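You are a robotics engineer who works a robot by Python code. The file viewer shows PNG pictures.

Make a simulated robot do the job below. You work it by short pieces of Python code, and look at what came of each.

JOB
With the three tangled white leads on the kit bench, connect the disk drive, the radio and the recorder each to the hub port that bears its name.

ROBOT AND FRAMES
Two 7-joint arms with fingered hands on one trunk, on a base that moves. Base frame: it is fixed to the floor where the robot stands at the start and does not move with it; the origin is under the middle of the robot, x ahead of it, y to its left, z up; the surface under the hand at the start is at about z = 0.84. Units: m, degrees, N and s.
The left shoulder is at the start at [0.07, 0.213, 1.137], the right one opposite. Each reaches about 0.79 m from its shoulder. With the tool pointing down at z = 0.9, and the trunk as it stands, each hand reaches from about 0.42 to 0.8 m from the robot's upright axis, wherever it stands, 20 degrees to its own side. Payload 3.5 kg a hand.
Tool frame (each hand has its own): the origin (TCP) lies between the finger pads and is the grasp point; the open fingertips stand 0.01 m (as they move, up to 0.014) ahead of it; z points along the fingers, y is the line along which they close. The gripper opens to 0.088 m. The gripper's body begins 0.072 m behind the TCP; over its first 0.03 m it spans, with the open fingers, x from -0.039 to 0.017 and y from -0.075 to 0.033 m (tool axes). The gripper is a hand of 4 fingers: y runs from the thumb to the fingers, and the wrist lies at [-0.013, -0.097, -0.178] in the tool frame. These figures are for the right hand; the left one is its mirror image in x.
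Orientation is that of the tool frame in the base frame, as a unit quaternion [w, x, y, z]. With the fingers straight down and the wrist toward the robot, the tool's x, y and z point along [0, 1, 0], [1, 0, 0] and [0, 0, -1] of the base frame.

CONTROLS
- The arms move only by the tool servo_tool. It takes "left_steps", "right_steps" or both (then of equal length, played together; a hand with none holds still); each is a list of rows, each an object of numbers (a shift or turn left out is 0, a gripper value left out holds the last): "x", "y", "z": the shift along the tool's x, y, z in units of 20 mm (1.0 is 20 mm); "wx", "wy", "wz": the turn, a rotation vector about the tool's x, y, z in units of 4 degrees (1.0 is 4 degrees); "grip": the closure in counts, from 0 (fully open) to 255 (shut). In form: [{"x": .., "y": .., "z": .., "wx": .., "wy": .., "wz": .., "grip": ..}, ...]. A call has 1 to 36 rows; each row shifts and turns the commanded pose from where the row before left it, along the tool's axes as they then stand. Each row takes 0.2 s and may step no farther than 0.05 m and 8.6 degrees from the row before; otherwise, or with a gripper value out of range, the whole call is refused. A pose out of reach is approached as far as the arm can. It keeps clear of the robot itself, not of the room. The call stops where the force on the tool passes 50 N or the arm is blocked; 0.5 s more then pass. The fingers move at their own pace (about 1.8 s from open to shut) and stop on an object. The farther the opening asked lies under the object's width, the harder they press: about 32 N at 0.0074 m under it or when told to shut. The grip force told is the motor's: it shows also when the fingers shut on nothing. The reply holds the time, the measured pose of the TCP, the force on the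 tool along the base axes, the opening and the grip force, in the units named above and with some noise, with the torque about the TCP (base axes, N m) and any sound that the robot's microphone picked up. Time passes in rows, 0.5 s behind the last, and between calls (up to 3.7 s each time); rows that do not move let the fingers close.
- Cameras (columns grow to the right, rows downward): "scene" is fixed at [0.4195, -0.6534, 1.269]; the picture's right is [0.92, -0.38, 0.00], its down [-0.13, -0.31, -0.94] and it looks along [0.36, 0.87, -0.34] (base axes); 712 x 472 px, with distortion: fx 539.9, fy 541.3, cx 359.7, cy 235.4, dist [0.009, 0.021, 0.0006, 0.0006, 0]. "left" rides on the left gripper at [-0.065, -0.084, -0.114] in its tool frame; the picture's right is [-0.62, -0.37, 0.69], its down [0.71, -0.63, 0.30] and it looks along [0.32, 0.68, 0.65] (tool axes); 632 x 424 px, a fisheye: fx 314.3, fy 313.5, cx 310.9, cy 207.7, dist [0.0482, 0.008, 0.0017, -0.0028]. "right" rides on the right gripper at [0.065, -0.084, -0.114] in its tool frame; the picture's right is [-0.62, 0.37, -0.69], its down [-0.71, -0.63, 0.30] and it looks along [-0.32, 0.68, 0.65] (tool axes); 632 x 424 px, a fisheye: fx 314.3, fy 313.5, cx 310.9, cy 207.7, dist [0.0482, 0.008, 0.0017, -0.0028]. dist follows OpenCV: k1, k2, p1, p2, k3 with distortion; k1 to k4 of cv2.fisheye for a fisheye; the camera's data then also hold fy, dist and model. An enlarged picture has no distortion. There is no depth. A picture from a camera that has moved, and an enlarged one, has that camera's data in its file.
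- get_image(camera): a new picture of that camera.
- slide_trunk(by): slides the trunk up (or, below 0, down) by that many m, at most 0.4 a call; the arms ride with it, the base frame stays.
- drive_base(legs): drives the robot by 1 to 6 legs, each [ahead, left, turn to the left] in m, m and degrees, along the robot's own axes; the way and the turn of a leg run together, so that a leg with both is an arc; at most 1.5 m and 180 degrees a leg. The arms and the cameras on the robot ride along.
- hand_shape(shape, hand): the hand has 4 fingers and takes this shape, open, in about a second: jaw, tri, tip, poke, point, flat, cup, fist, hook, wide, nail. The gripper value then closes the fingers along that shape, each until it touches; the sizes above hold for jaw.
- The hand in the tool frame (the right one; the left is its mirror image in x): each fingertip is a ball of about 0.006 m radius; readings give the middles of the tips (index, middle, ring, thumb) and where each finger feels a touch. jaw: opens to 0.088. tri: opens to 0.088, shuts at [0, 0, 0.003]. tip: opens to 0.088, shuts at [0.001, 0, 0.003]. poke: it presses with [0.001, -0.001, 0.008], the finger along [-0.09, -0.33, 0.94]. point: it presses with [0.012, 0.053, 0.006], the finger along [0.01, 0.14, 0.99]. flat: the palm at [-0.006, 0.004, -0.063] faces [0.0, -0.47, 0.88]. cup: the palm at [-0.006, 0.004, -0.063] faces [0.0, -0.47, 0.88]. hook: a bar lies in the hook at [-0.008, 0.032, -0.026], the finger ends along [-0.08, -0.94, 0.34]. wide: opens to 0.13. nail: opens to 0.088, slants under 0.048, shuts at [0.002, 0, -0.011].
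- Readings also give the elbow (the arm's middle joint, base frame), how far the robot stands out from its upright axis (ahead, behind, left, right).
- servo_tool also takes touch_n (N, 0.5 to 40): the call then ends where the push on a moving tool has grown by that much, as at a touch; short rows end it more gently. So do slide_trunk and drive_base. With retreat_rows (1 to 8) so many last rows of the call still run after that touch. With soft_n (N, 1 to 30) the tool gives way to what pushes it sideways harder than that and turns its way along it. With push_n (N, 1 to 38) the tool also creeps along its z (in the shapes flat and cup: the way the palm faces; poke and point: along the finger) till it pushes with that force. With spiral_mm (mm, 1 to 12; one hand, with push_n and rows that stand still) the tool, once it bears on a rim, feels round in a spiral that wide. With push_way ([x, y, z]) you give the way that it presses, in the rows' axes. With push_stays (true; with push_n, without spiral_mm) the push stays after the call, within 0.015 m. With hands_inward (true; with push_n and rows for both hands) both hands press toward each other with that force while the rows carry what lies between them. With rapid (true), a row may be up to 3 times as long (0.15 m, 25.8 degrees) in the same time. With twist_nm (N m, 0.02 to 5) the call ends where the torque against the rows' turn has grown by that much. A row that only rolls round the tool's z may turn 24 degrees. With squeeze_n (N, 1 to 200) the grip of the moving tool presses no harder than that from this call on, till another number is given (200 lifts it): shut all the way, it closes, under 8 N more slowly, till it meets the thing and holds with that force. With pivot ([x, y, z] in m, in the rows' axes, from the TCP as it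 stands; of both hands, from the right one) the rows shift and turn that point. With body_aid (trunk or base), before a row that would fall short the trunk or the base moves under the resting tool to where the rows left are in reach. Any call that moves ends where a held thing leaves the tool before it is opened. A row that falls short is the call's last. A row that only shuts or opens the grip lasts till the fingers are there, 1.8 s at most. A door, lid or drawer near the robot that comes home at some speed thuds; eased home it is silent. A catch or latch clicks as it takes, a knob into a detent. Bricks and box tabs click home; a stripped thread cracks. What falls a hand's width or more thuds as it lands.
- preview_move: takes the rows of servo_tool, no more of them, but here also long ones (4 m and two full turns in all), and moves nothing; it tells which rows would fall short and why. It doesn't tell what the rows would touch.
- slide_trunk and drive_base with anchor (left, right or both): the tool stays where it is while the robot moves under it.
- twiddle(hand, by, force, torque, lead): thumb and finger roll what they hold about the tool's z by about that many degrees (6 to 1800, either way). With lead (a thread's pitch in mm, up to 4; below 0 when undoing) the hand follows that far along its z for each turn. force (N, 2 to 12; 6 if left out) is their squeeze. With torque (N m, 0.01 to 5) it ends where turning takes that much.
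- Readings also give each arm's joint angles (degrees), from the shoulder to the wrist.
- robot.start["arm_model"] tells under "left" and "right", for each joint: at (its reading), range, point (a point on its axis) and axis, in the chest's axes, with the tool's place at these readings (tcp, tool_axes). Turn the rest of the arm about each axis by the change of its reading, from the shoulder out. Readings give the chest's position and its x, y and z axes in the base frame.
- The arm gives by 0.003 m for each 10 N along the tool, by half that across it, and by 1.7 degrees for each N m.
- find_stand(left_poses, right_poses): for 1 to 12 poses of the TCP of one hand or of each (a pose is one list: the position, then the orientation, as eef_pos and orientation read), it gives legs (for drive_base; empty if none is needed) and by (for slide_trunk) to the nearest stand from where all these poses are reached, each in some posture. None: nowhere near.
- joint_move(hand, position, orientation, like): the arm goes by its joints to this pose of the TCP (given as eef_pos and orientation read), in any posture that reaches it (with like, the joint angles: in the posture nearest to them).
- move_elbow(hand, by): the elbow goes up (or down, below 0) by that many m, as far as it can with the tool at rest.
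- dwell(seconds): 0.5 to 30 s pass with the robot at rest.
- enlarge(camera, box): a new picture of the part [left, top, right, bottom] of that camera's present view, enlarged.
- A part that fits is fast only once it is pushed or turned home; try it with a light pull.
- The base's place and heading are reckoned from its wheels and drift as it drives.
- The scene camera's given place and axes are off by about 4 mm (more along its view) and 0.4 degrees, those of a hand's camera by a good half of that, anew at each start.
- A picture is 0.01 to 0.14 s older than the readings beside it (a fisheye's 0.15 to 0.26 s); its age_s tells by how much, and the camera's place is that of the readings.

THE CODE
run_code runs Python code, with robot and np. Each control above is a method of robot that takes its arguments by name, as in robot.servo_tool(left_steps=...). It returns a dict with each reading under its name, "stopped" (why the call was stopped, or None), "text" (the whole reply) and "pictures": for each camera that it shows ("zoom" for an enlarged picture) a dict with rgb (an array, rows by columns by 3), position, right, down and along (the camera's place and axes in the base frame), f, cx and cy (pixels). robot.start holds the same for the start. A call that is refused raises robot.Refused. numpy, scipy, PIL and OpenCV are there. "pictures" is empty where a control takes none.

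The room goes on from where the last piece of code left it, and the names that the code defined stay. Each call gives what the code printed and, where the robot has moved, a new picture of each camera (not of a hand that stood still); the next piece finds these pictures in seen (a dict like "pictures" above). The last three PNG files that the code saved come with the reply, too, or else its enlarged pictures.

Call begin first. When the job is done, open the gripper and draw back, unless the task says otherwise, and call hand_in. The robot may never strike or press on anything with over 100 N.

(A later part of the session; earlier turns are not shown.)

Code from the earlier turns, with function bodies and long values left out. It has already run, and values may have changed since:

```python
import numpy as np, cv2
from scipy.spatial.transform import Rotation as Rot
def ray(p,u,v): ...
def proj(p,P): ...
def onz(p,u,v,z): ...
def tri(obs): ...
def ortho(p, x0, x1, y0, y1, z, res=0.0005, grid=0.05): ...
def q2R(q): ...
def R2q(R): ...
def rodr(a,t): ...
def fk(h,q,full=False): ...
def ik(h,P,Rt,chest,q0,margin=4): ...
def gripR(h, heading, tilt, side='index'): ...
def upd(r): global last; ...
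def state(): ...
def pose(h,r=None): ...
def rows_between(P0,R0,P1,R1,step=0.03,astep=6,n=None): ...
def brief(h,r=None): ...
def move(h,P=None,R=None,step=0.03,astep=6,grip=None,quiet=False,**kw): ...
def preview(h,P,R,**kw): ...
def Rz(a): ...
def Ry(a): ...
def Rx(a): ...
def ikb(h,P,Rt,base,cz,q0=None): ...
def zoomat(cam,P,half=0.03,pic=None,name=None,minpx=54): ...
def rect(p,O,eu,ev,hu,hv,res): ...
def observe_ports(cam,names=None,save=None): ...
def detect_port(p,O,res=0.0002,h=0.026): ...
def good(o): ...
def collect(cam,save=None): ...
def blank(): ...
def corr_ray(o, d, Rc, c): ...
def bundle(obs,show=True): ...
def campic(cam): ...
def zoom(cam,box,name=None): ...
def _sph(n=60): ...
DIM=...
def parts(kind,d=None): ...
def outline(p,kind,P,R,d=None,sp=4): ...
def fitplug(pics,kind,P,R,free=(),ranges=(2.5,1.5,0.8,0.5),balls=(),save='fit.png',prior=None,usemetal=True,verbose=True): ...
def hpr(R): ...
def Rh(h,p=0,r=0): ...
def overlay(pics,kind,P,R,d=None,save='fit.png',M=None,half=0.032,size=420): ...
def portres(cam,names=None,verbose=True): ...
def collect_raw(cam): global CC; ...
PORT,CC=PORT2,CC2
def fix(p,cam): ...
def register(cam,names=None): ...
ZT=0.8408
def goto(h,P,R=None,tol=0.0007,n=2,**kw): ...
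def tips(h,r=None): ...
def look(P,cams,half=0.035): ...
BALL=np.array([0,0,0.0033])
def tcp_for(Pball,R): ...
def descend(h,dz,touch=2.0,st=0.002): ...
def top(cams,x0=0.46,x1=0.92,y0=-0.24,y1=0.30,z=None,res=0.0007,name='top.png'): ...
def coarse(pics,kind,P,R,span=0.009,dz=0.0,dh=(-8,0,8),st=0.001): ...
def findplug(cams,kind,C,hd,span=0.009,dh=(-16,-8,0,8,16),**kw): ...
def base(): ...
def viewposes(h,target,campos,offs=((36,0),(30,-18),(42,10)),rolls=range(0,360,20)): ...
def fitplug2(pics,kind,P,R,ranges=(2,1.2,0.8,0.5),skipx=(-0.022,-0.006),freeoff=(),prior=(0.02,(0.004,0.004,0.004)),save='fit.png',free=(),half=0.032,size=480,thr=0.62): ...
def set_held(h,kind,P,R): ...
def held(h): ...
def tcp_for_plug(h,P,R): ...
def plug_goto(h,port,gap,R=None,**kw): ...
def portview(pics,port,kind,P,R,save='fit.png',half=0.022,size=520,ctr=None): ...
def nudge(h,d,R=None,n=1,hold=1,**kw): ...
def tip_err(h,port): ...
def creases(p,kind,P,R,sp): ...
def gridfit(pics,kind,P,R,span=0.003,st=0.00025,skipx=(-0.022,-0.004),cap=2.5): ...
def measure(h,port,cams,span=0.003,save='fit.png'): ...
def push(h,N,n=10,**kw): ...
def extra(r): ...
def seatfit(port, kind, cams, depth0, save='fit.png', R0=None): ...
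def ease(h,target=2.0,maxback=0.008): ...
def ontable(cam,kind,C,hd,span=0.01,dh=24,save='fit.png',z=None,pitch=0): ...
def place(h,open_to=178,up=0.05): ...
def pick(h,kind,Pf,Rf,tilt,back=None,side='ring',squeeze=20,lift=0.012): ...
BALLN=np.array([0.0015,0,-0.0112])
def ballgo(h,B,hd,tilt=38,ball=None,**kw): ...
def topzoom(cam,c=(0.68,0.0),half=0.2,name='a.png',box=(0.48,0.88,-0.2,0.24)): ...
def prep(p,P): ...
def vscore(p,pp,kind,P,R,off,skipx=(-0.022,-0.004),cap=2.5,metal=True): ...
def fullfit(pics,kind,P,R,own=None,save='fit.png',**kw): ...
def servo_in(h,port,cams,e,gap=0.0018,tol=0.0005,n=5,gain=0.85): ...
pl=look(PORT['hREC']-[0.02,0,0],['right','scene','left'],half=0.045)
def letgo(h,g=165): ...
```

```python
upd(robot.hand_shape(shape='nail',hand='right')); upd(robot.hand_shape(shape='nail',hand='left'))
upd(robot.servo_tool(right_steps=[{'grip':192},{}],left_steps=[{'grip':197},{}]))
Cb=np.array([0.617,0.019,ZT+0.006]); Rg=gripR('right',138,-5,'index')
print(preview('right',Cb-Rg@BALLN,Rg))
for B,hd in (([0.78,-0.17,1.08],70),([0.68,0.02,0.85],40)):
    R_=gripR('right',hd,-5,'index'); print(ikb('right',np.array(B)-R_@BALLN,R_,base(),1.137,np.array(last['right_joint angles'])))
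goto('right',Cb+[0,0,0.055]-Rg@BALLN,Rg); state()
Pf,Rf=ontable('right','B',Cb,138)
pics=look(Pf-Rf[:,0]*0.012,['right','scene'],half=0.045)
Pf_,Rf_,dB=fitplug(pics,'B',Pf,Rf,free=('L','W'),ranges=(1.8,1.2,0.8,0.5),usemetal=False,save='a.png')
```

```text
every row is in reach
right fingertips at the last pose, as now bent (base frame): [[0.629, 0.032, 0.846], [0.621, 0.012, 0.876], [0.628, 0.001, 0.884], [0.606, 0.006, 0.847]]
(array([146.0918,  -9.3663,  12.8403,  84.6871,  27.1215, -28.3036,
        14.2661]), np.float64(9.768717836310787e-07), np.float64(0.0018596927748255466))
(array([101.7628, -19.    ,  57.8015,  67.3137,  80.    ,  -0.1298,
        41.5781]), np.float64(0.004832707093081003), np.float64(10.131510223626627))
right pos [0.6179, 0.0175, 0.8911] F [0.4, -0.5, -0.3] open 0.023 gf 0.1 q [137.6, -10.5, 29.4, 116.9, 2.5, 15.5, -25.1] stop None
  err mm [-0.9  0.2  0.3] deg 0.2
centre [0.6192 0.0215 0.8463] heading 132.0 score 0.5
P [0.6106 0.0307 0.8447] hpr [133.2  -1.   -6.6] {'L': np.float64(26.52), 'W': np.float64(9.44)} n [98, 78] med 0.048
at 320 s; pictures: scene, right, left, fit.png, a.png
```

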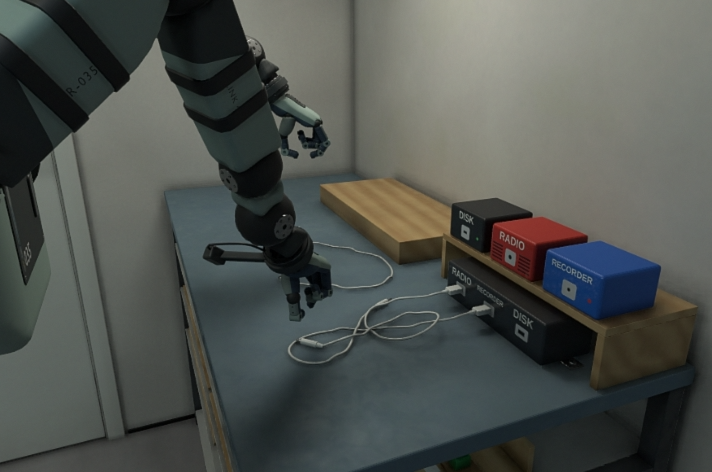

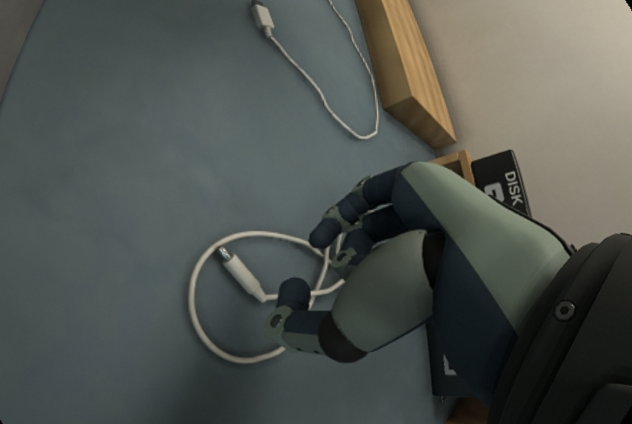

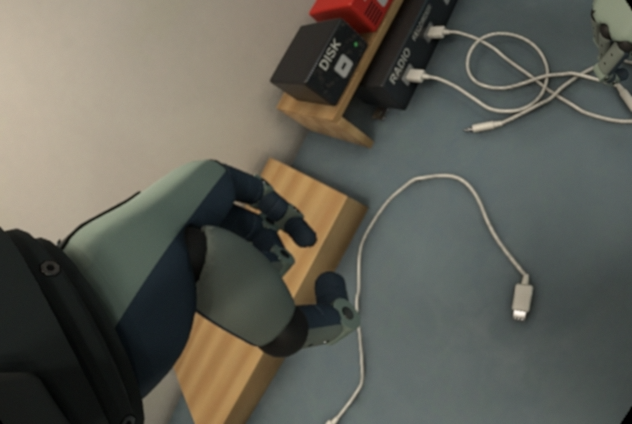

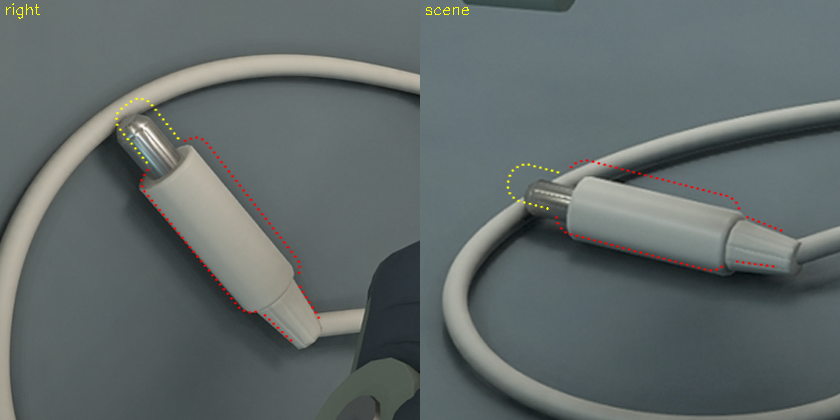

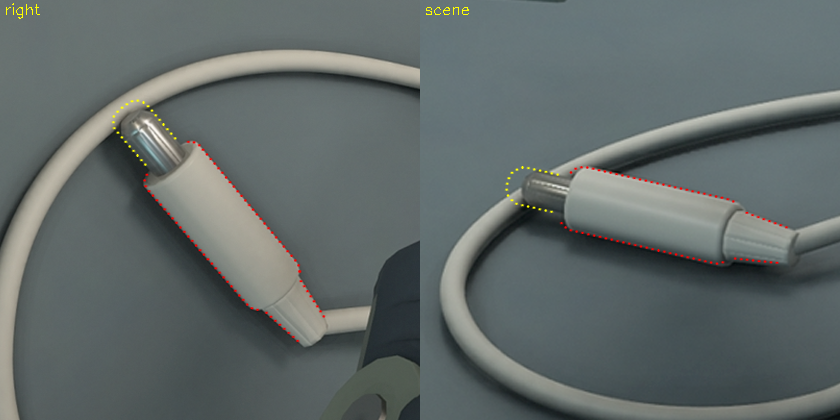

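```python
DIM['B'].update(L=26,W=9.5,Lm=9.0,Wm=5.2,r1=2.3,r0=3.6)
Pf,Rf=ontable('right','B',Cb,133,save=None)
def balln(h): return BALLN*[1 if h=='right' else -1,1,1]
def picknail(h,kind,Pf,Rf,tilt,back=0.013,side='ring',roll=0,lift=0.016):
    hd=hpr(Rf)[0]; Rg=Rot.from_rotvec(Rh(hd)[:,0]*np.radians(roll)).as_matrix()@gripR(h,hd,tilt,side); C=Pf-Rf[:,0]*back; C[2]=ZT+0.008+0.011
    goto(h,C-Rg@balln(h),Rg,step=0.012,tol=0.001)
    r=descend(h,0.017); print(' touch',r.get(h+'_touch'),' tips z',tips(h)[[0,3],2])
    if not r['stopped'] or tips(h)[[0,3],2].mean()>ZT+0.0105:
        print('NOT ON THE BENCH'); state(); overlay(look(C-[0,0,0.012],[h,'scene'],half=0.05),kind,Pf,Rf,half=0.05); return False
    P,R=pose(h); dn=[float(a) for a in R.T@np.array([0,0,-1.])]
    r=upd(robot.servo_tool(**{h+'_steps':[{},{},{},{'grip':255},{},{},{}]},squeeze_n=5,push_n=3,push_way=dn)); brief(h); extra(r); print(r.get(h+'_touch'),tips(h)[[0,3],2])
    set_held(h,kind,Pf,Rf)
    P,R=pose(h); move(h,P+[0,0,lift],step=0.008); extra(last); upd(robot.dwell(seconds=1.0)); brief(h); print(last.get(h+'_touch'))
    overlay(look(held(h)[0]-Rf[:,0]*0.012,[h,'scene'],half=0.045),kind,*held(h)); return True
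picknail('right','B',Pf,Rf,-5,side='index',back=0.014)
```

```text
centre [0.619  0.0212 0.8456] heading 134.0 score 0.98
right pos [0.6208, 0.021, 0.8476] F [-0.4, 0.2, -0.3] open 0.023 gf 0.0 q [128.6, -11.6, 30.4, 113.9, 8.2, 21.5, -22.5] stop None
  err mm [-0.6  2.2 -1.2] deg 0.25
right pos [0.6195, 0.0216, 0.8357] F [0.4, 0.9, 1.1] open 0.0232 gf 0.1 q [124.7, -9.6, 32.2, 113.2, 11.1, 23.4, -24.8] stop stopped in row 9 (right hand): the force on the tool changed by as much as was asked; the commanded pose now lies on the row's line, as far along as the tool got
 touch [[0.0052, 0.0138, -0.005], None, None, None]  tips z [0.8464 0.8472]
right pos [0.6198, 0.0211, 0.8357] F [0.1, -0.1, 3.0] open 0.0047 gf 4.8 q [124.7, -9.6, 32.2, 113.1, 11.1, 23.4, -24.9] stop None
[[0.0047, 0.0038, -0.008], None, None, [0.0031, -0.0066, -0.0108]] [0.8463 0.8477]
right pos [0.6186, 0.0194, 0.8482] F [-0.7, 0.0, -0.4] open 0.0042 gf 5.4 q [127.2, -8.8, 33.0, 114.3, 11.4, 21.9, -24.3] stop None
  err mm [-1.2 -1.7 -3.5] deg 0.34
right pos [0.6189, 0.0196, 0.8483] F [0.3, 0.2, -0.3] open 0.0042 gf 5.4 q [127.2, -8.8, 33.0, 114.3, 11.4, 21.9, -24.3] stop None
[[0.0039, 0.0031, -0.0102], None, None, [0.0027, -0.0057, -0.0098]]
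at 330 s; pictures: scene, right, fit.png
```

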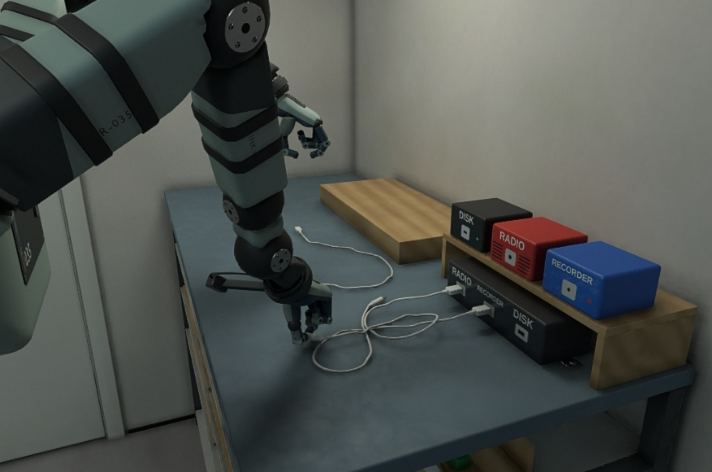

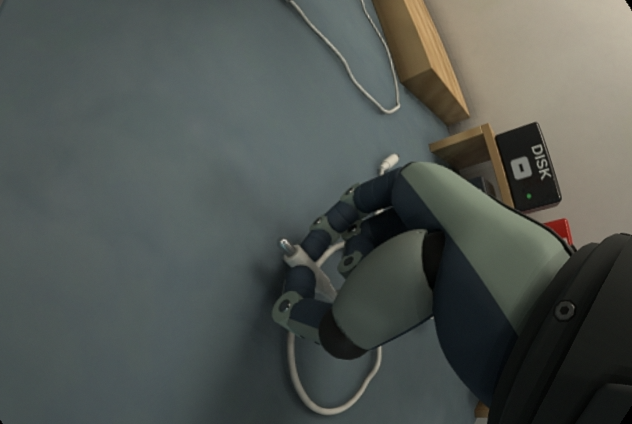

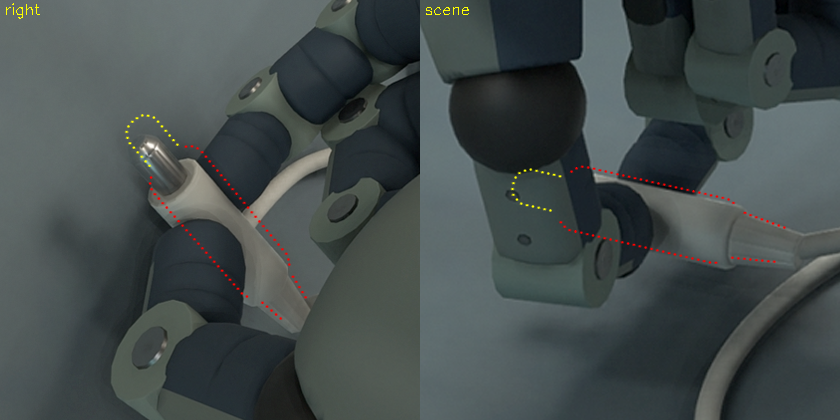

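```python
def ballgo(h,B,hd,tilt=38,side='ring',**kw):
    R=gripR(h,hd,tilt,side); ball=balln(h) if last[h+'_shape']=='nail' else BALL
    r=move(h,np.array(B)-R@ball,R,**kw); extra(r); return r
upd(robot.servo_tool(right_steps=[{'grip':255},{}],squeeze_n=8))
for B,hd in (([0.63,0.0,0.92],130),([0.68,-0.08,0.99],105),([0.76,-0.15,1.06],80)):
    r=ballgo('right',B,hd,-5,'index',step=0.012,astep=4)
    if r['stopped']: break
state(); zoom('scene',[270,170,520,400],'a.png')
```

```text
right pos [0.631, -0.0021, 0.9102] F [0.3, 1.6, -0.1] open 0.0039 gf 7.5 q [137.5, -3.7, 34.6, 117.5, 13.5, 14.0, -21.0] stop None
  err mm [-0.6 -0.2  1.2] deg 0.27
right pos [0.6807, -0.0827, 0.9786] F [-0.5, -0.7, 0.0] open 0.0033 gf 8.6 q [147.7, 1.0, 31.4, 115.1, 24.9, 2.3, -3.5] stop None
  err mm [ 0.1 -0.3 -0.4] deg 0.5
right pos [0.7615, -0.1522, 1.0502] F [0.3, 0.0, 0.5] open 0.0033 gf 7.8 q [147.1, -0.3, 25.6, 93.3, 35.2, -18.0, 4.3] stop None
  err mm [1.9 0.2 1.2] deg 0.5
at 338 s; pictures: scene, right, a.png
```

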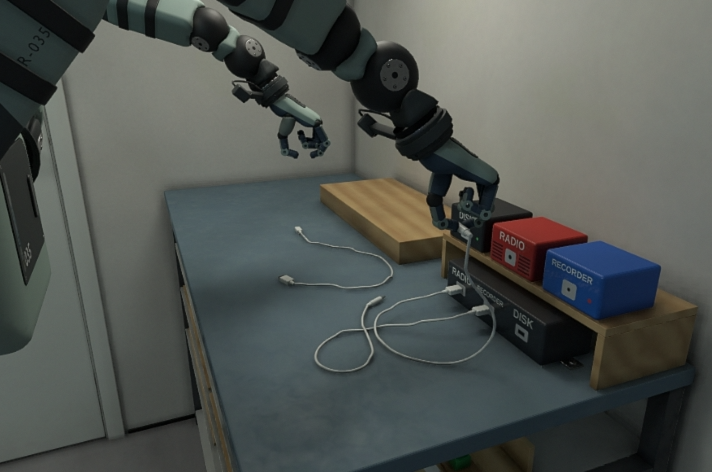

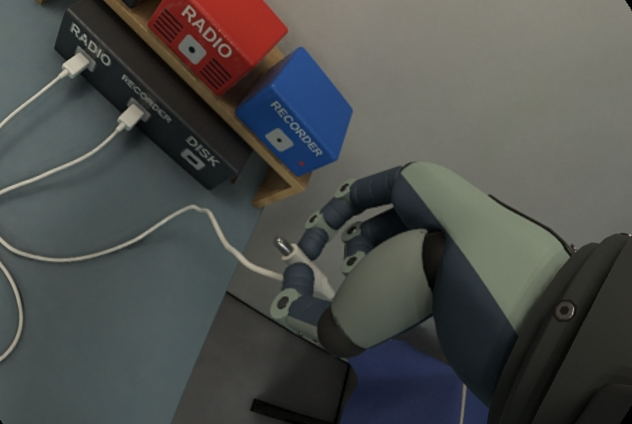

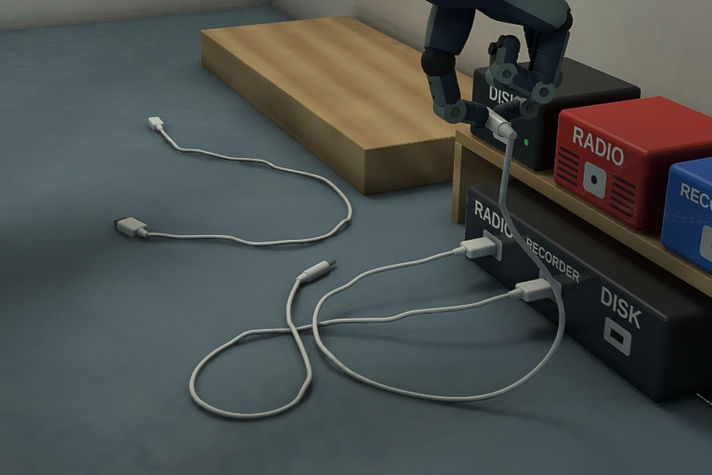

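```python
for B,hd,tl in (([0.765,0.11,0.848],25,15),([0.62,0.05,0.89],10,15),([0.64,-0.16,0.848],-15,15),([0.64,-0.16,0.848],-15,25)):
    R_=gripR('left',hd,tl,'ring'); print(ikb('left',np.array(B)-R_@balln('left'),R_,base(),1.137,np.array(last['left_joint angles'])))
Cj=onz(campic('scene'),374,302,ZT+0.005); print(Cj)
Rg=gripR('left',25,20,'ring')
goto('left',Cj+[0,0,0.055]-Rg@balln('left'),Rg); state()
Pf,Rf=ontable('left','J',Cj,25,span=0.014)
```

```text
(array([113.6498,  16.5866,  19.0704,  85.4339,  -8.7317,  -6.8595,
       -79.3241]), np.float64(6.464104368320026e-06), np.float64(0.007391460080593982))
(array([128.3717,  20.4271,  23.5552, 119.6   ,  -4.8098,   4.787 ,
       -89.7145]), np.float64(5.776997422743597e-06), np.float64(0.012263496337051698))
(array([111.3855, -13.488 ,  30.7722,  80.5805, -12.1093, -14.174 ,
       -84.7754]), np.float64(7.979401600030428e-06), np.float64(0.007767765145642824))
(array([113.6544, -13.7355,  29.8488,  88.2161, -13.1301,  -0.1701,
       -90.6907]), np.float64(6.436778517843695e-06), np.float64(0.009575298756431688))
[0.7624 0.1042 0.8458]
left pos [0.7662, 0.1052, 0.8916] F [0.1, 0.1, -0.3] open 0.0196 gf 0.1 q [124.5, 17.8, 20.1, 95.2, -4.3, -2.9, -80.0] stop None
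  err mm [-1.  -1.2  0.8] deg 0.45
centre [0.7669 0.1064 0.8456] heading 26.0 score 0.98
at 342 s; pictures: scene, left, fit.png
```

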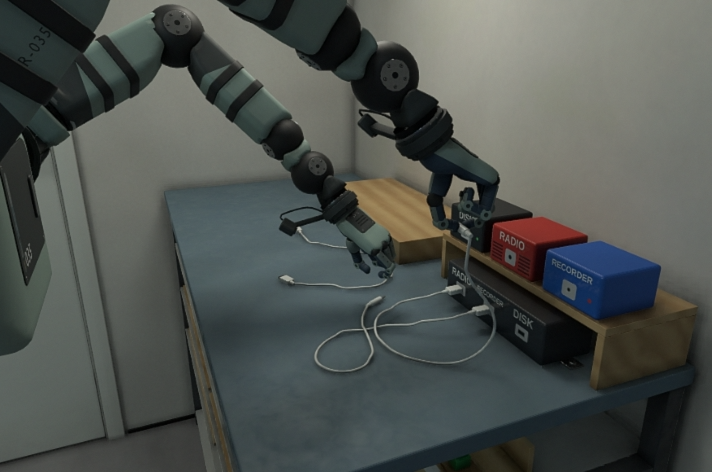

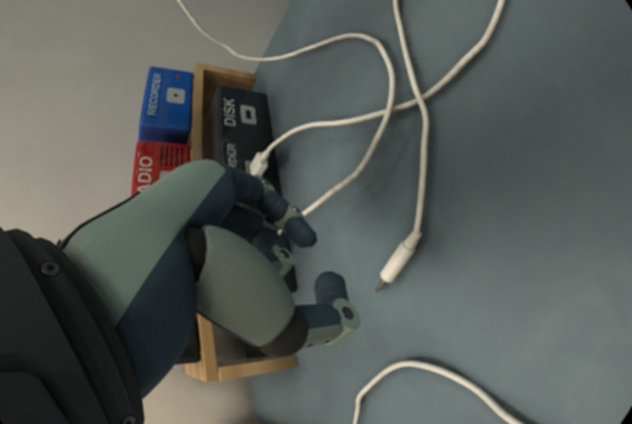

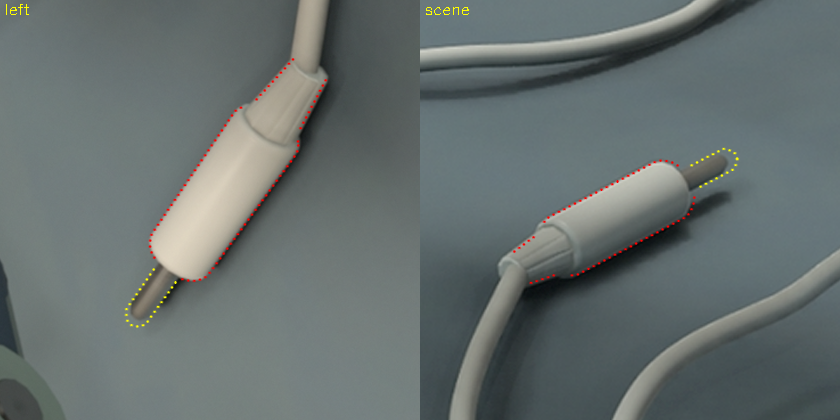

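```python
DIM['J'].update(Lm=13.3)
picknail('left','J',Pf,Rf,20,back=0.015); brief('right')
```

```text
left pos [0.7694, 0.1082, 0.849] F [0.3, 0.5, 0.8] open 0.0196 gf 0.1 q [117.6, 17.9, 20.9, 92.7, -5.0, 1.1, -82.4] stop None
  err mm [-0.5  0.3 -0.8] deg 0.26
left pos [0.7693, 0.1075, 0.8387] F [0.6, 0.1, 0.9] open 0.0194 gf 0.0 q [115.8, 17.5, 20.8, 91.7, -5.7, 1.9, -82.7] stop stopped in row 8 (left hand): the force on the tool changed by as much as was asked; the commanded pose now lies on the row's line, as far along as the tool got
 touch [[-0.0048, 0.0126, -0.0039], None, None, [-0.0077, -0.0126, -0.0052]]  tips z [0.8471 0.8476]
left pos [0.7693, 0.1063, 0.8362] F [0.1, 0.0, 2.9] open 0.0069 gf 4.4 q [115.6, 17.5, 20.8, 91.5, -5.8, 1.9, -82.7] stop None
[[-0.0035, 0.0028, -0.0066], None, None, [-0.003, -0.0059, -0.01]] [0.8455 0.8463]
left pos [0.7686, 0.1079, 0.851] F [-0.4, 0.5, -0.6] open 0.0058 gf 3.5 q [118.1, 17.6, 20.8, 92.9, -5.0, 1.0, -81.9] stop None
  err mm [-0.7  1.6 -1.2] deg 0.19
left pos [0.7686, 0.1078, 0.8511] F [-0.1, -1.1, 0.3] open 0.0058 gf 2.3 q [118.1, 17.6, 20.8, 92.9, -5.0, 1.0, -81.9] stop None
[[-0.0021, 0.003, -0.0083], None, None, [-0.0028, -0.0064, -0.0098]]
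right pos [0.7604, -0.1503, 1.0514] F [-0.2, 0.6, -0.2] open 0.0033 gf 8.2 q [147.4, -0.3, 25.7, 93.5, 35.3, -18.0, 4.3] stop None
at 351 s; pictures: scene, left, fit.png
```

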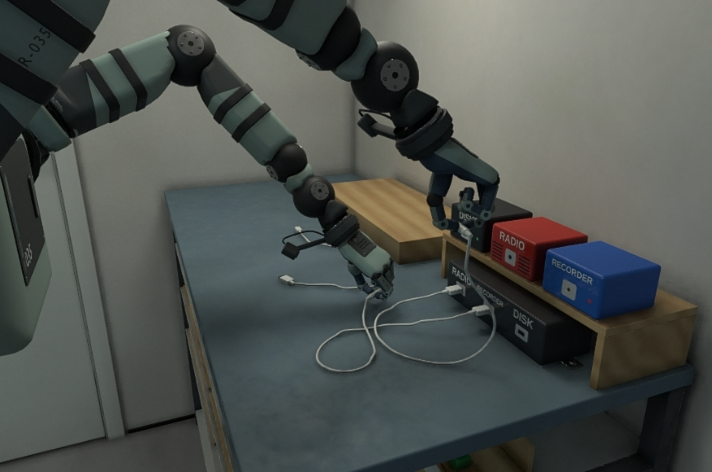

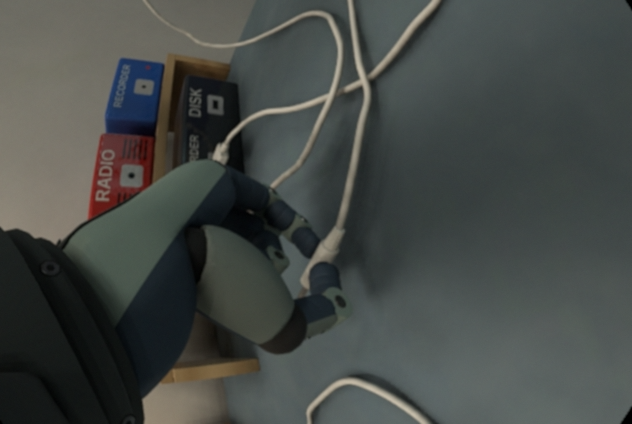

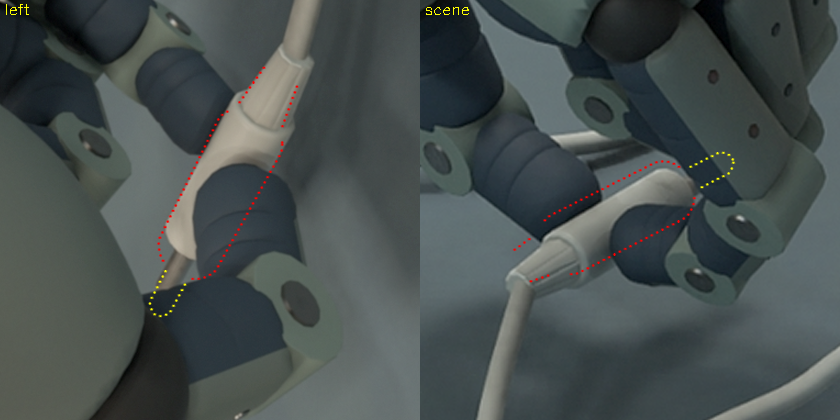

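```python
upd(robot.servo_tool(left_steps=[{'grip':255},{}],squeeze_n=8))
for B,hd in (([0.745,0.07,0.91],20),([0.69,-0.04,0.92],5),([0.66,-0.13,0.90],-10)):
    r=ballgo('left',B,hd,20,step=0.012,astep=4)
    if r['stopped']: break
state(); zoom('scene',[250,230,520,440],'a.png'); brief('right')
```

```text
left pos [0.7502, 0.072, 0.9002] F [0.9, -0.5, -0.1] open 0.0049 gf 3.6 q [126.2, 15.6, 22.6, 98.1, -3.7, -3.2, -80.8] stop None
  err mm [0.3 0.2 0.2] deg 0.34
left pos [0.6932, -0.042, 0.911] F [0.1, 0.6, -0.1] open 0.0049 gf 4.2 q [127.1, 5.6, 30.9, 101.8, -3.9, -2.4, -82.3] stop None
  err mm [-2.  -2.5  1. ] deg 0.36
left pos [0.6669, -0.1313, 0.8878] F [0.1, -0.9, 0.3] open 0.0049 gf 3.1 q [120.7, -5.3, 34.6, 91.7, -7.5, -8.7, -86.6] stop None
  err mm [ 1.7 -0.4 -2.2] deg 0.18
right pos [0.7601, -0.1528, 1.0514] F [0.0, 0.1, 0.1] open 0.0033 gf 7.2 q [147.4, -0.3, 25.7, 93.4, 35.3, -18.0, 4.3] stop None
at 359 s; pictures: scene, left, a.png
```

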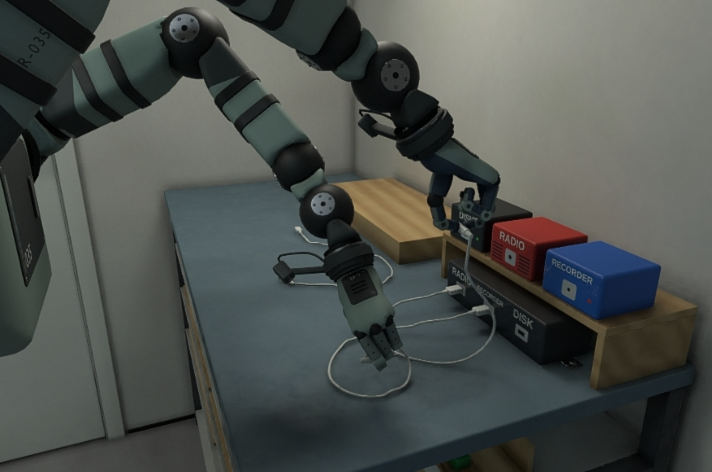

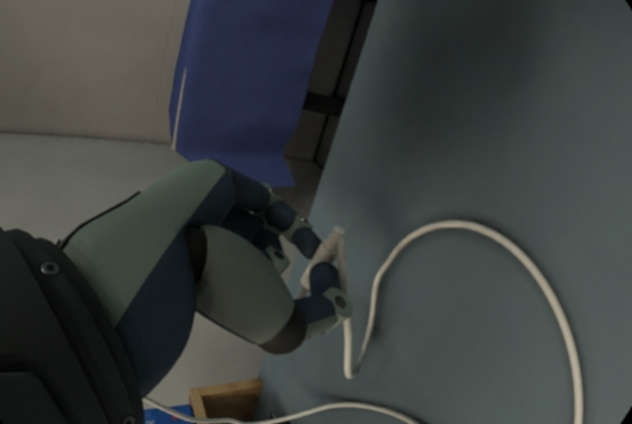

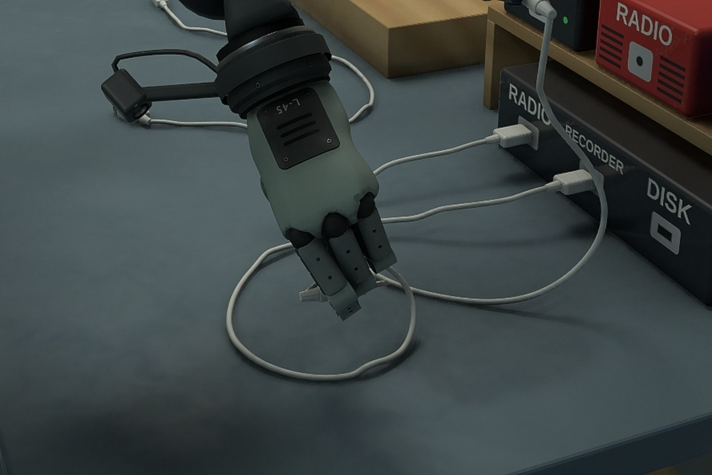

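```python
for B,hd in (([0.64,-0.185,0.92],-20),([0.57,-0.19,0.91],-30)):
    r=ballgo('left',B,hd,20,step=0.012,astep=4)
    if r['stopped']: break
state(); zoom('scene',[230,250,520,470],'a.png'); brief('right')
```

```text
left pos [0.6435, -0.1842, 0.9106] F [-0.3, 0.3, -0.5] open 0.0049 gf 3.2 q [121.6, -11.2, 38.1, 85.3, -9.0, -17.0, -87.3] stop None
  err mm [-1.4  2.6  0.6] deg 0.12
left pos [0.5758, -0.1937, 0.8995] F [0.2, 0.0, -0.5] open 0.0049 gf 3.4 q [124.1, -12.6, 40.2, 95.3, -11.1, -13.2, -93.1] stop None
  err mm [ 1.3 -1.1 -0.5] deg 0.29
right pos [0.76, -0.1531, 1.0513] F [0.6, -0.3, 0.0] open 0.0033 gf 8.2 q [147.3, -0.3, 25.7, 93.4, 35.2, -17.9, 4.4] stop None
at 363 s; pictures: scene, left, a.png
```

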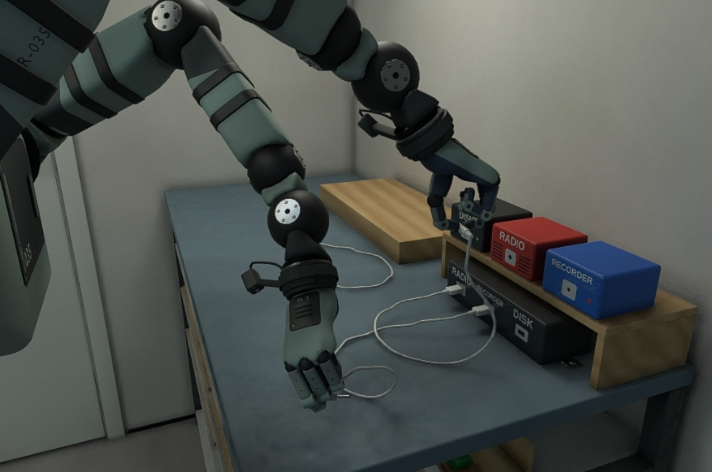

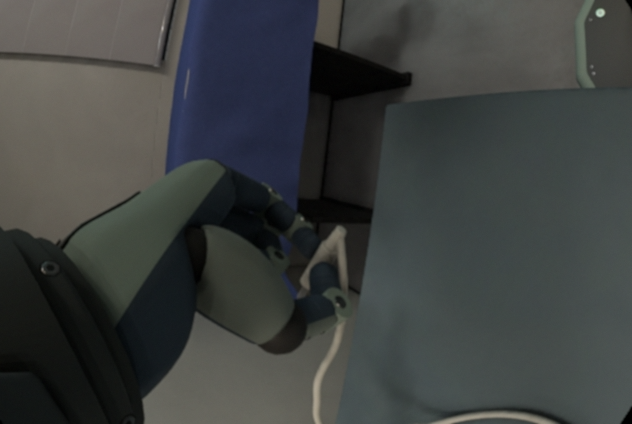

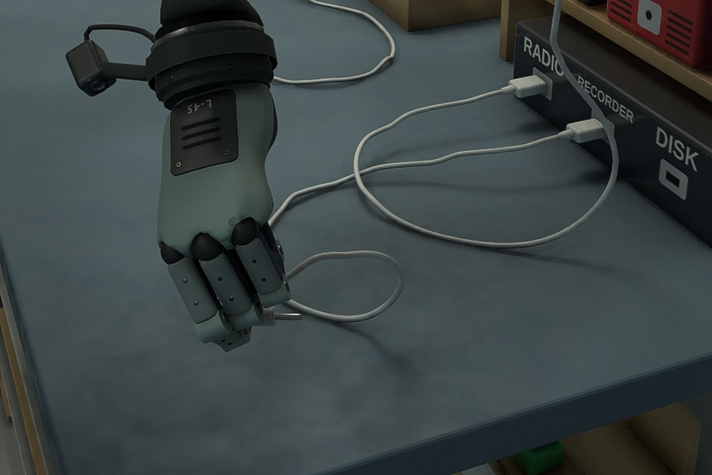

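```python
R_=gripR('left',-60,20,'ring'); print(preview('left',np.array([0.55,-0.17,0.85])-R_@balln('left'),R_))
for B,hd in (([0.55,-0.175,0.885],-50),([0.55,-0.17,0.862],-60)):
    r=ballgo('left',B,hd,20,step=0.008,astep=4)
    if r['stopped']: break
state(); zoom('scene',[230,280,470,470],'a.png'); brief('right')
```

```text
every row is in reach
left fingertips at the last pose, as now bent (base frame): [[0.544, -0.172, 0.849], [0.551, -0.165, 0.886], [0.558, -0.174, 0.896], [0.559, -0.164, 0.851]]
left pos [0.5527, -0.1782, 0.8766] F [-0.4, -0.5, -0.1] open 0.0049 gf 3.8 q [120.0, -13.4, 35.2, 91.9, -19.5, -25.8, -108.4] stop None
  err mm [-0.7  0.8  1.6] deg 0.31
left pos [0.5508, -0.1734, 0.8512] F [-0.6, 0.3, -0.7] open 0.0049 gf 3.6 q [114.8, -15.8, 31.6, 85.1, -23.0, -34.1, -115.9] stop None
  err mm [-1.8  1.1 -0.8] deg 0.45
right pos [0.7601, -0.1531, 1.0514] F [0.8, 0.3, -0.1] open 0.0033 gf 7.9 q [147.3, -0.3, 25.7, 93.5, 35.2, -17.9, 4.4] stop None
at 366 s; pictures: scene, left, a.png
```

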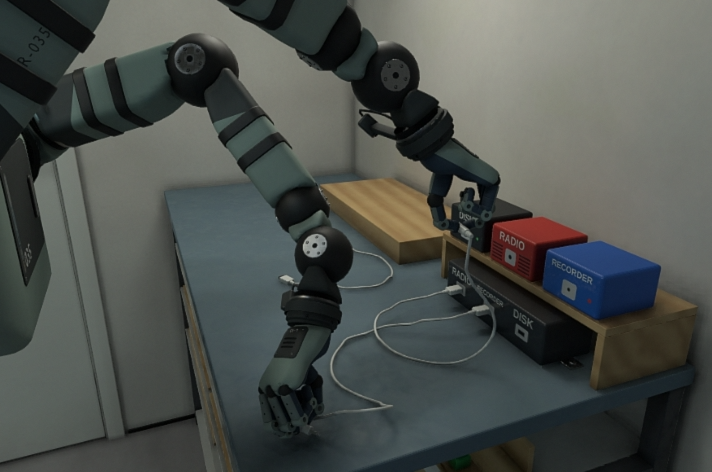

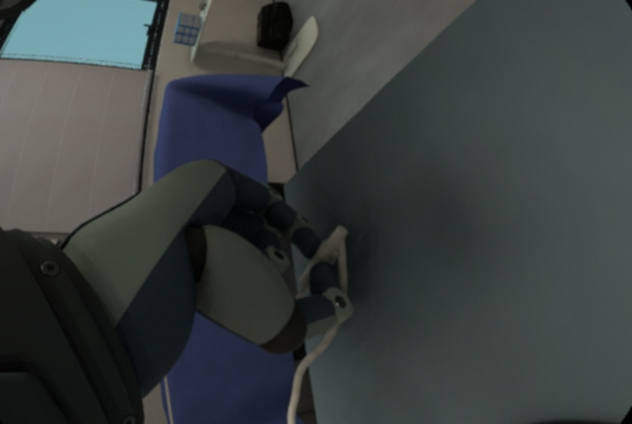

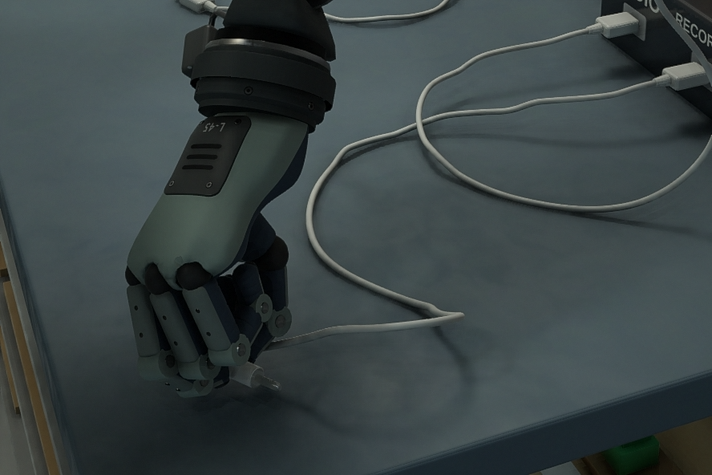

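```python
B=tips('left')[[0,3]].mean(0)
zoomat('left',B,0.04,name='a.png'); zoomat('scene',B,0.04,name='b.png'); print(last.get('left_touch'),last['left_fingertips'])
```

```text
[[-0.0022, 0.0031, -0.0085], None, None, [-0.0018, -0.0059, -0.0094]] [[-0.0031, 0.0068, -0.01], [0.0064, -0.0038, -0.0458], [0.0208, -0.0046, -0.0514], [-0.0013, -0.0104, -0.0113]]
at 366 s; pictures: a.png, b.png
```

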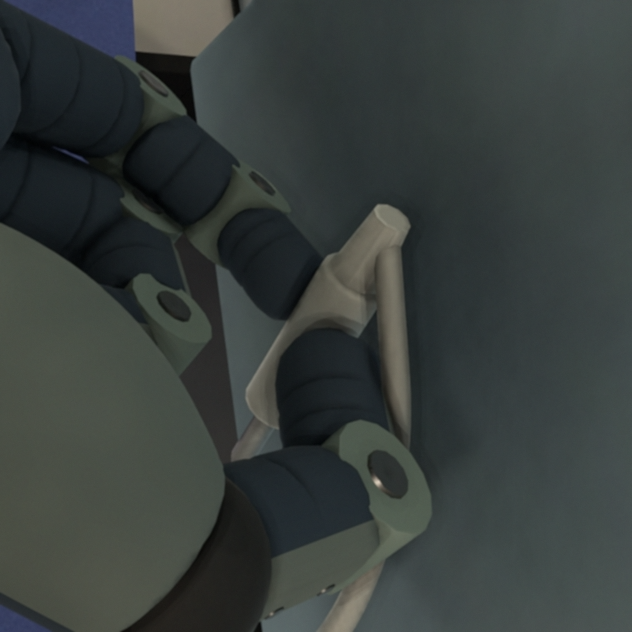

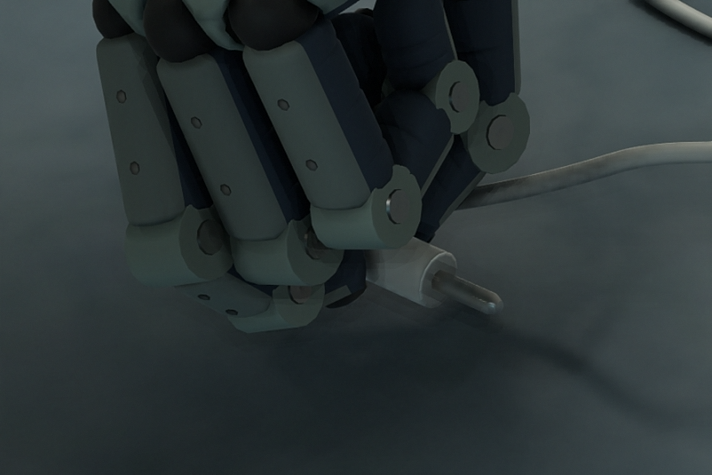

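```python
R_=gripR('left',-30,20,'ring'); print(preview('left',np.array([0.51,0.14,0.90])-R_@balln('left'),R_))
for B,hd in (([0.54,-0.14,0.90],-50),([0.51,0.0,0.90],-35),([0.51,0.17,0.89],-25)):
    r=ballgo('left',B,hd,20,step=0.012,astep=4)
    if r['stopped']: break
state(); brief('right')
```

```text
every row is in reach
left fingertips at the last pose, as now bent (base frame): [[0.508, 0.133, 0.898], [0.51, 0.143, 0.936], [0.521, 0.139, 0.945], [0.517, 0.148, 0.901]]
left pos [0.5455, -0.1438, 0.8916] F [0.1, 0.4, -0.5] open 0.0049 gf 4.2 q [124.9, -8.5, 34.0, 100.5, -20.3, -24.3, -111.0] stop None
  err mm [2.1 0.2 1.6] deg 0.37
left pos [0.515, -0.0047, 0.8882] F [-0.3, -0.4, -0.7] open 0.0049 gf 3.9 q [134.1, 8.9, 18.8, 128.8, -22.1, -9.7, -121.1] stop None
  err mm [ 0.7 -1.7 -1.8] deg 0.37
left pos [0.5137, 0.1699, 0.8792] F [0.6, 0.1, 0.1] open 0.0049 gf 4.0 q [144.0, 30.6, -11.4, 132.7, -21.3, -22.2, -142.0] stop None
  err mm [-1.   2.1 -0.8] deg 0.24
right pos [0.7592, -0.1497, 1.0512] F [-0.8, -0.2, 0.1] open 0.0033 gf 8.5 q [147.3, -0.4, 25.6, 93.3, 35.2, -18.1, 4.3] stop None
at 375 s; pictures: scene, left
```

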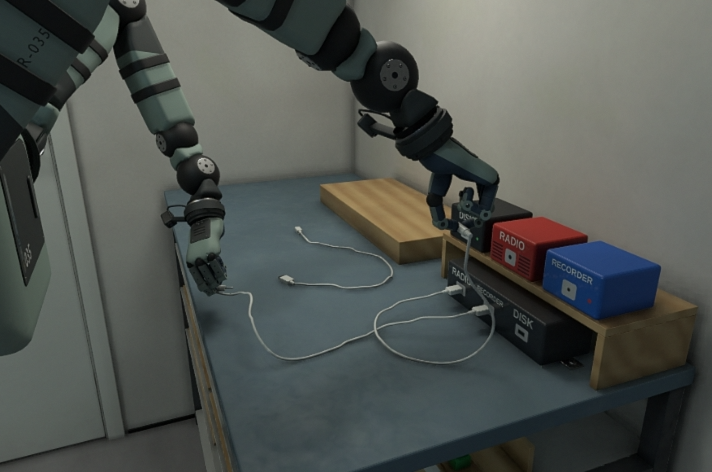

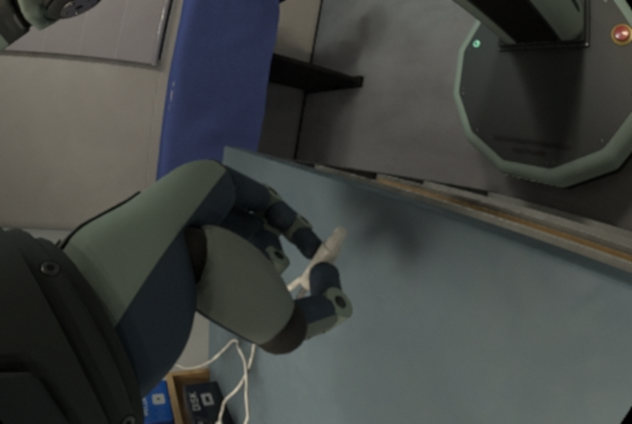

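```python
B=tips('left')[[0,3]].mean(0)
zoomat('left',B,0.04,name='a.png'); zoomat('scene',B,0.04,name='b.png'); print(last.get('left_touch'),last['left_fingertips'])
```

```text
[[-0.0028, 0.0029, -0.0084], None, None, [-0.0017, -0.007, -0.0091]] [[-0.0031, 0.0068, -0.01], [0.0064, -0.0038, -0.0458], [0.0208, -0.0046, -0.0514], [-0.0013, -0.0104, -0.0113]]
at 375 s; pictures: a.png, b.png
```

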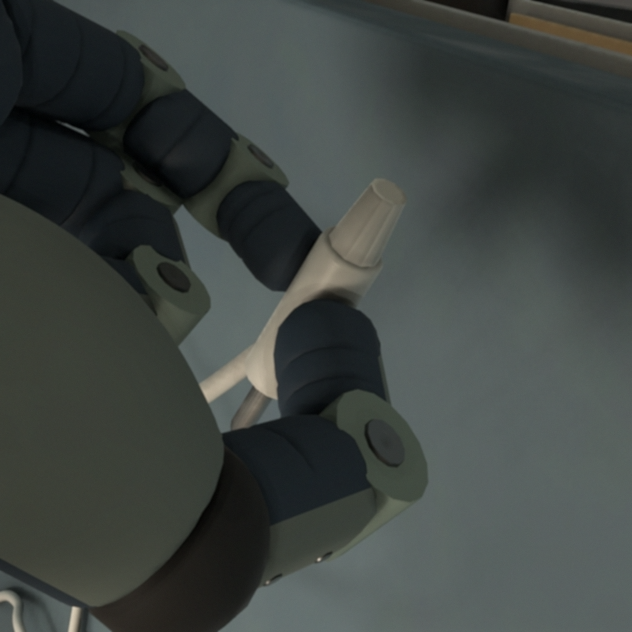

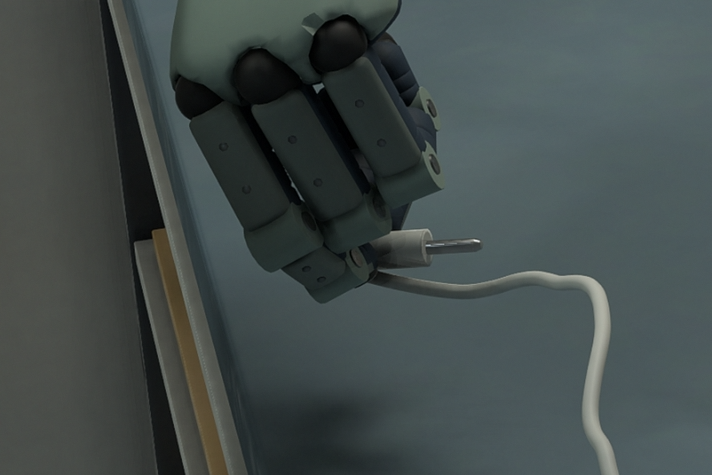

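```python
for B,hd in (([0.52,0.20,0.89],45),([0.58,0.18,0.89],20),([0.63,0.10,0.89],-20),([0.645,0.0,0.89],-45)):
    r=ballgo('left',B,hd,20,step=0.012,astep=5)
    if r['stopped']: break
state(); brief('right'); zoom('scene',[230,230,500,430],'a.png')
```

```text
left pos [0.5215, 0.186, 0.8793] F [-0.3, -0.2, 0.1] open 0.0048 gf 3.8 q [147.8, 34.0, -18.7, 144.0, -25.3, 5.9, -124.6] stop None
  err mm [ -2.2 -17.7  -0.7] deg 34.99
  > left hand out of reach, approached as far as the arm can: row 8 (row 8: joint 4 at its end (1 is at the shoulder); short by 0.002 m and 5.0 degrees)
left pos [0.5829, 0.1813, 0.8833] F [1.0, 0.4, 0.5] open 0.0048 gf 4.0 q [143.1, 28.3, -8.7, 136.0, -23.1, 12.1, -105.9] stop None
  err mm [-2.  -0.5  3.3] deg 0.29
left pos [0.6363, 0.097, 0.879] F [-0.4, -0.5, -0.1] open 0.0048 gf 3.4 q [130.1, 17.5, 4.9, 109.6, -28.4, -21.2, -116.4] stop None
  err mm [ 1.4 -1.2 -1. ] deg 0.32
left pos [0.6466, -0.0047, 0.8809] F [1.0, -0.2, -0.6] open 0.0048 gf 3.2 q [120.9, 4.2, 15.3, 90.2, -31.9, -39.0, -117.4] stop None
  err mm [-2.1 -1.   0.9] deg 0.52
right pos [0.7606, -0.1512, 1.0501] F [-0.2, 0.2, -0.3] open 0.0033 gf 7.5 q [147.4, -0.3, 25.7, 93.5, 35.3, -18.0, 4.3] stop None
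at 385 s; pictures: scene, left, a.png
```

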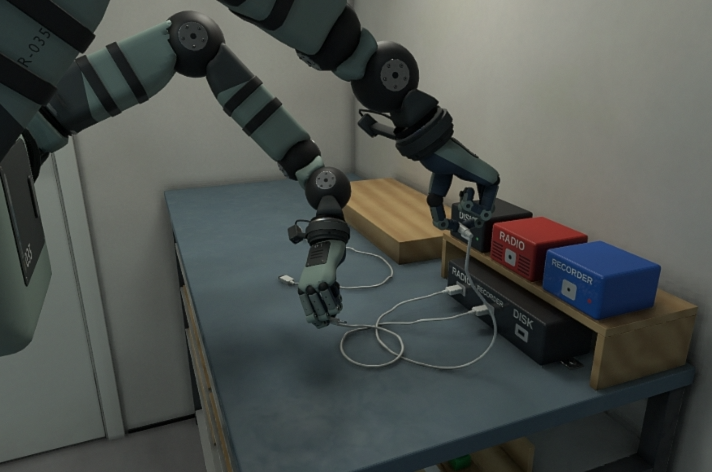

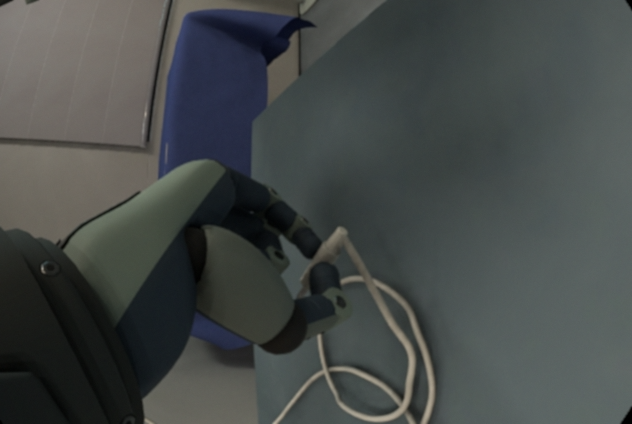

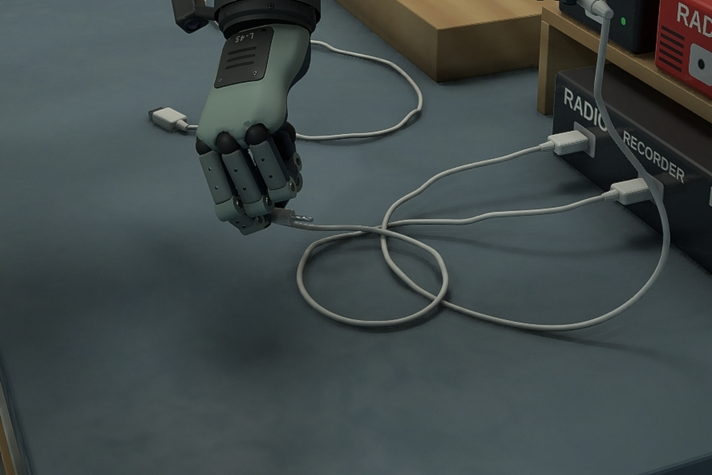

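```python
r=ballgo('left',[0.67,-0.01,0.97],-30,20,step=0.012,astep=5)
r=ballgo('right',[0.83,-0.19,1.11],80,-5,'index',step=0.012)
r=ballgo('left',[0.70,-0.09,1.0],-25,20,step=0.012,astep=5)
state(); brief('right'); zoom('scene',[260,170,540,430],'a.png')
```

```text
left pos [0.6748, -0.0121, 0.9579] F [-0.9, -0.3, -0.2] open 0.0048 gf 3.9 q [131.1, 7.3, 19.6, 92.6, -27.7, -36.0, -101.7] stop None
  err mm [ 0.3  0.5 -2.1] deg 0.16
right pos [0.8275, -0.195, 1.0993] F [0.0, -0.1, 0.2] open 0.0033 gf 7.9 q [140.8, -1.1, 17.9, 69.7, 32.5, -31.8, -7.4] stop None
  err mm [-2.1 -2.6  0.3] deg 0.28
left pos [0.7058, -0.0923, 0.9921] F [-0.9, 0.2, -0.6] open 0.0048 gf 3.6 q [128.4, -0.9, 28.2, 79.3, -23.2, -37.0, -88.5] stop None
  err mm [ 1.1 -0.1  2.1] deg 0.31
right pos [0.828, -0.1956, 1.0986] F [-0.1, 0.8, -0.1] open 0.0033 gf 8.2 q [140.8, -1.1, 17.9, 69.8, 32.5, -31.7, -7.4] stop None
at 392 s; pictures: scene, right, left, a.png
```

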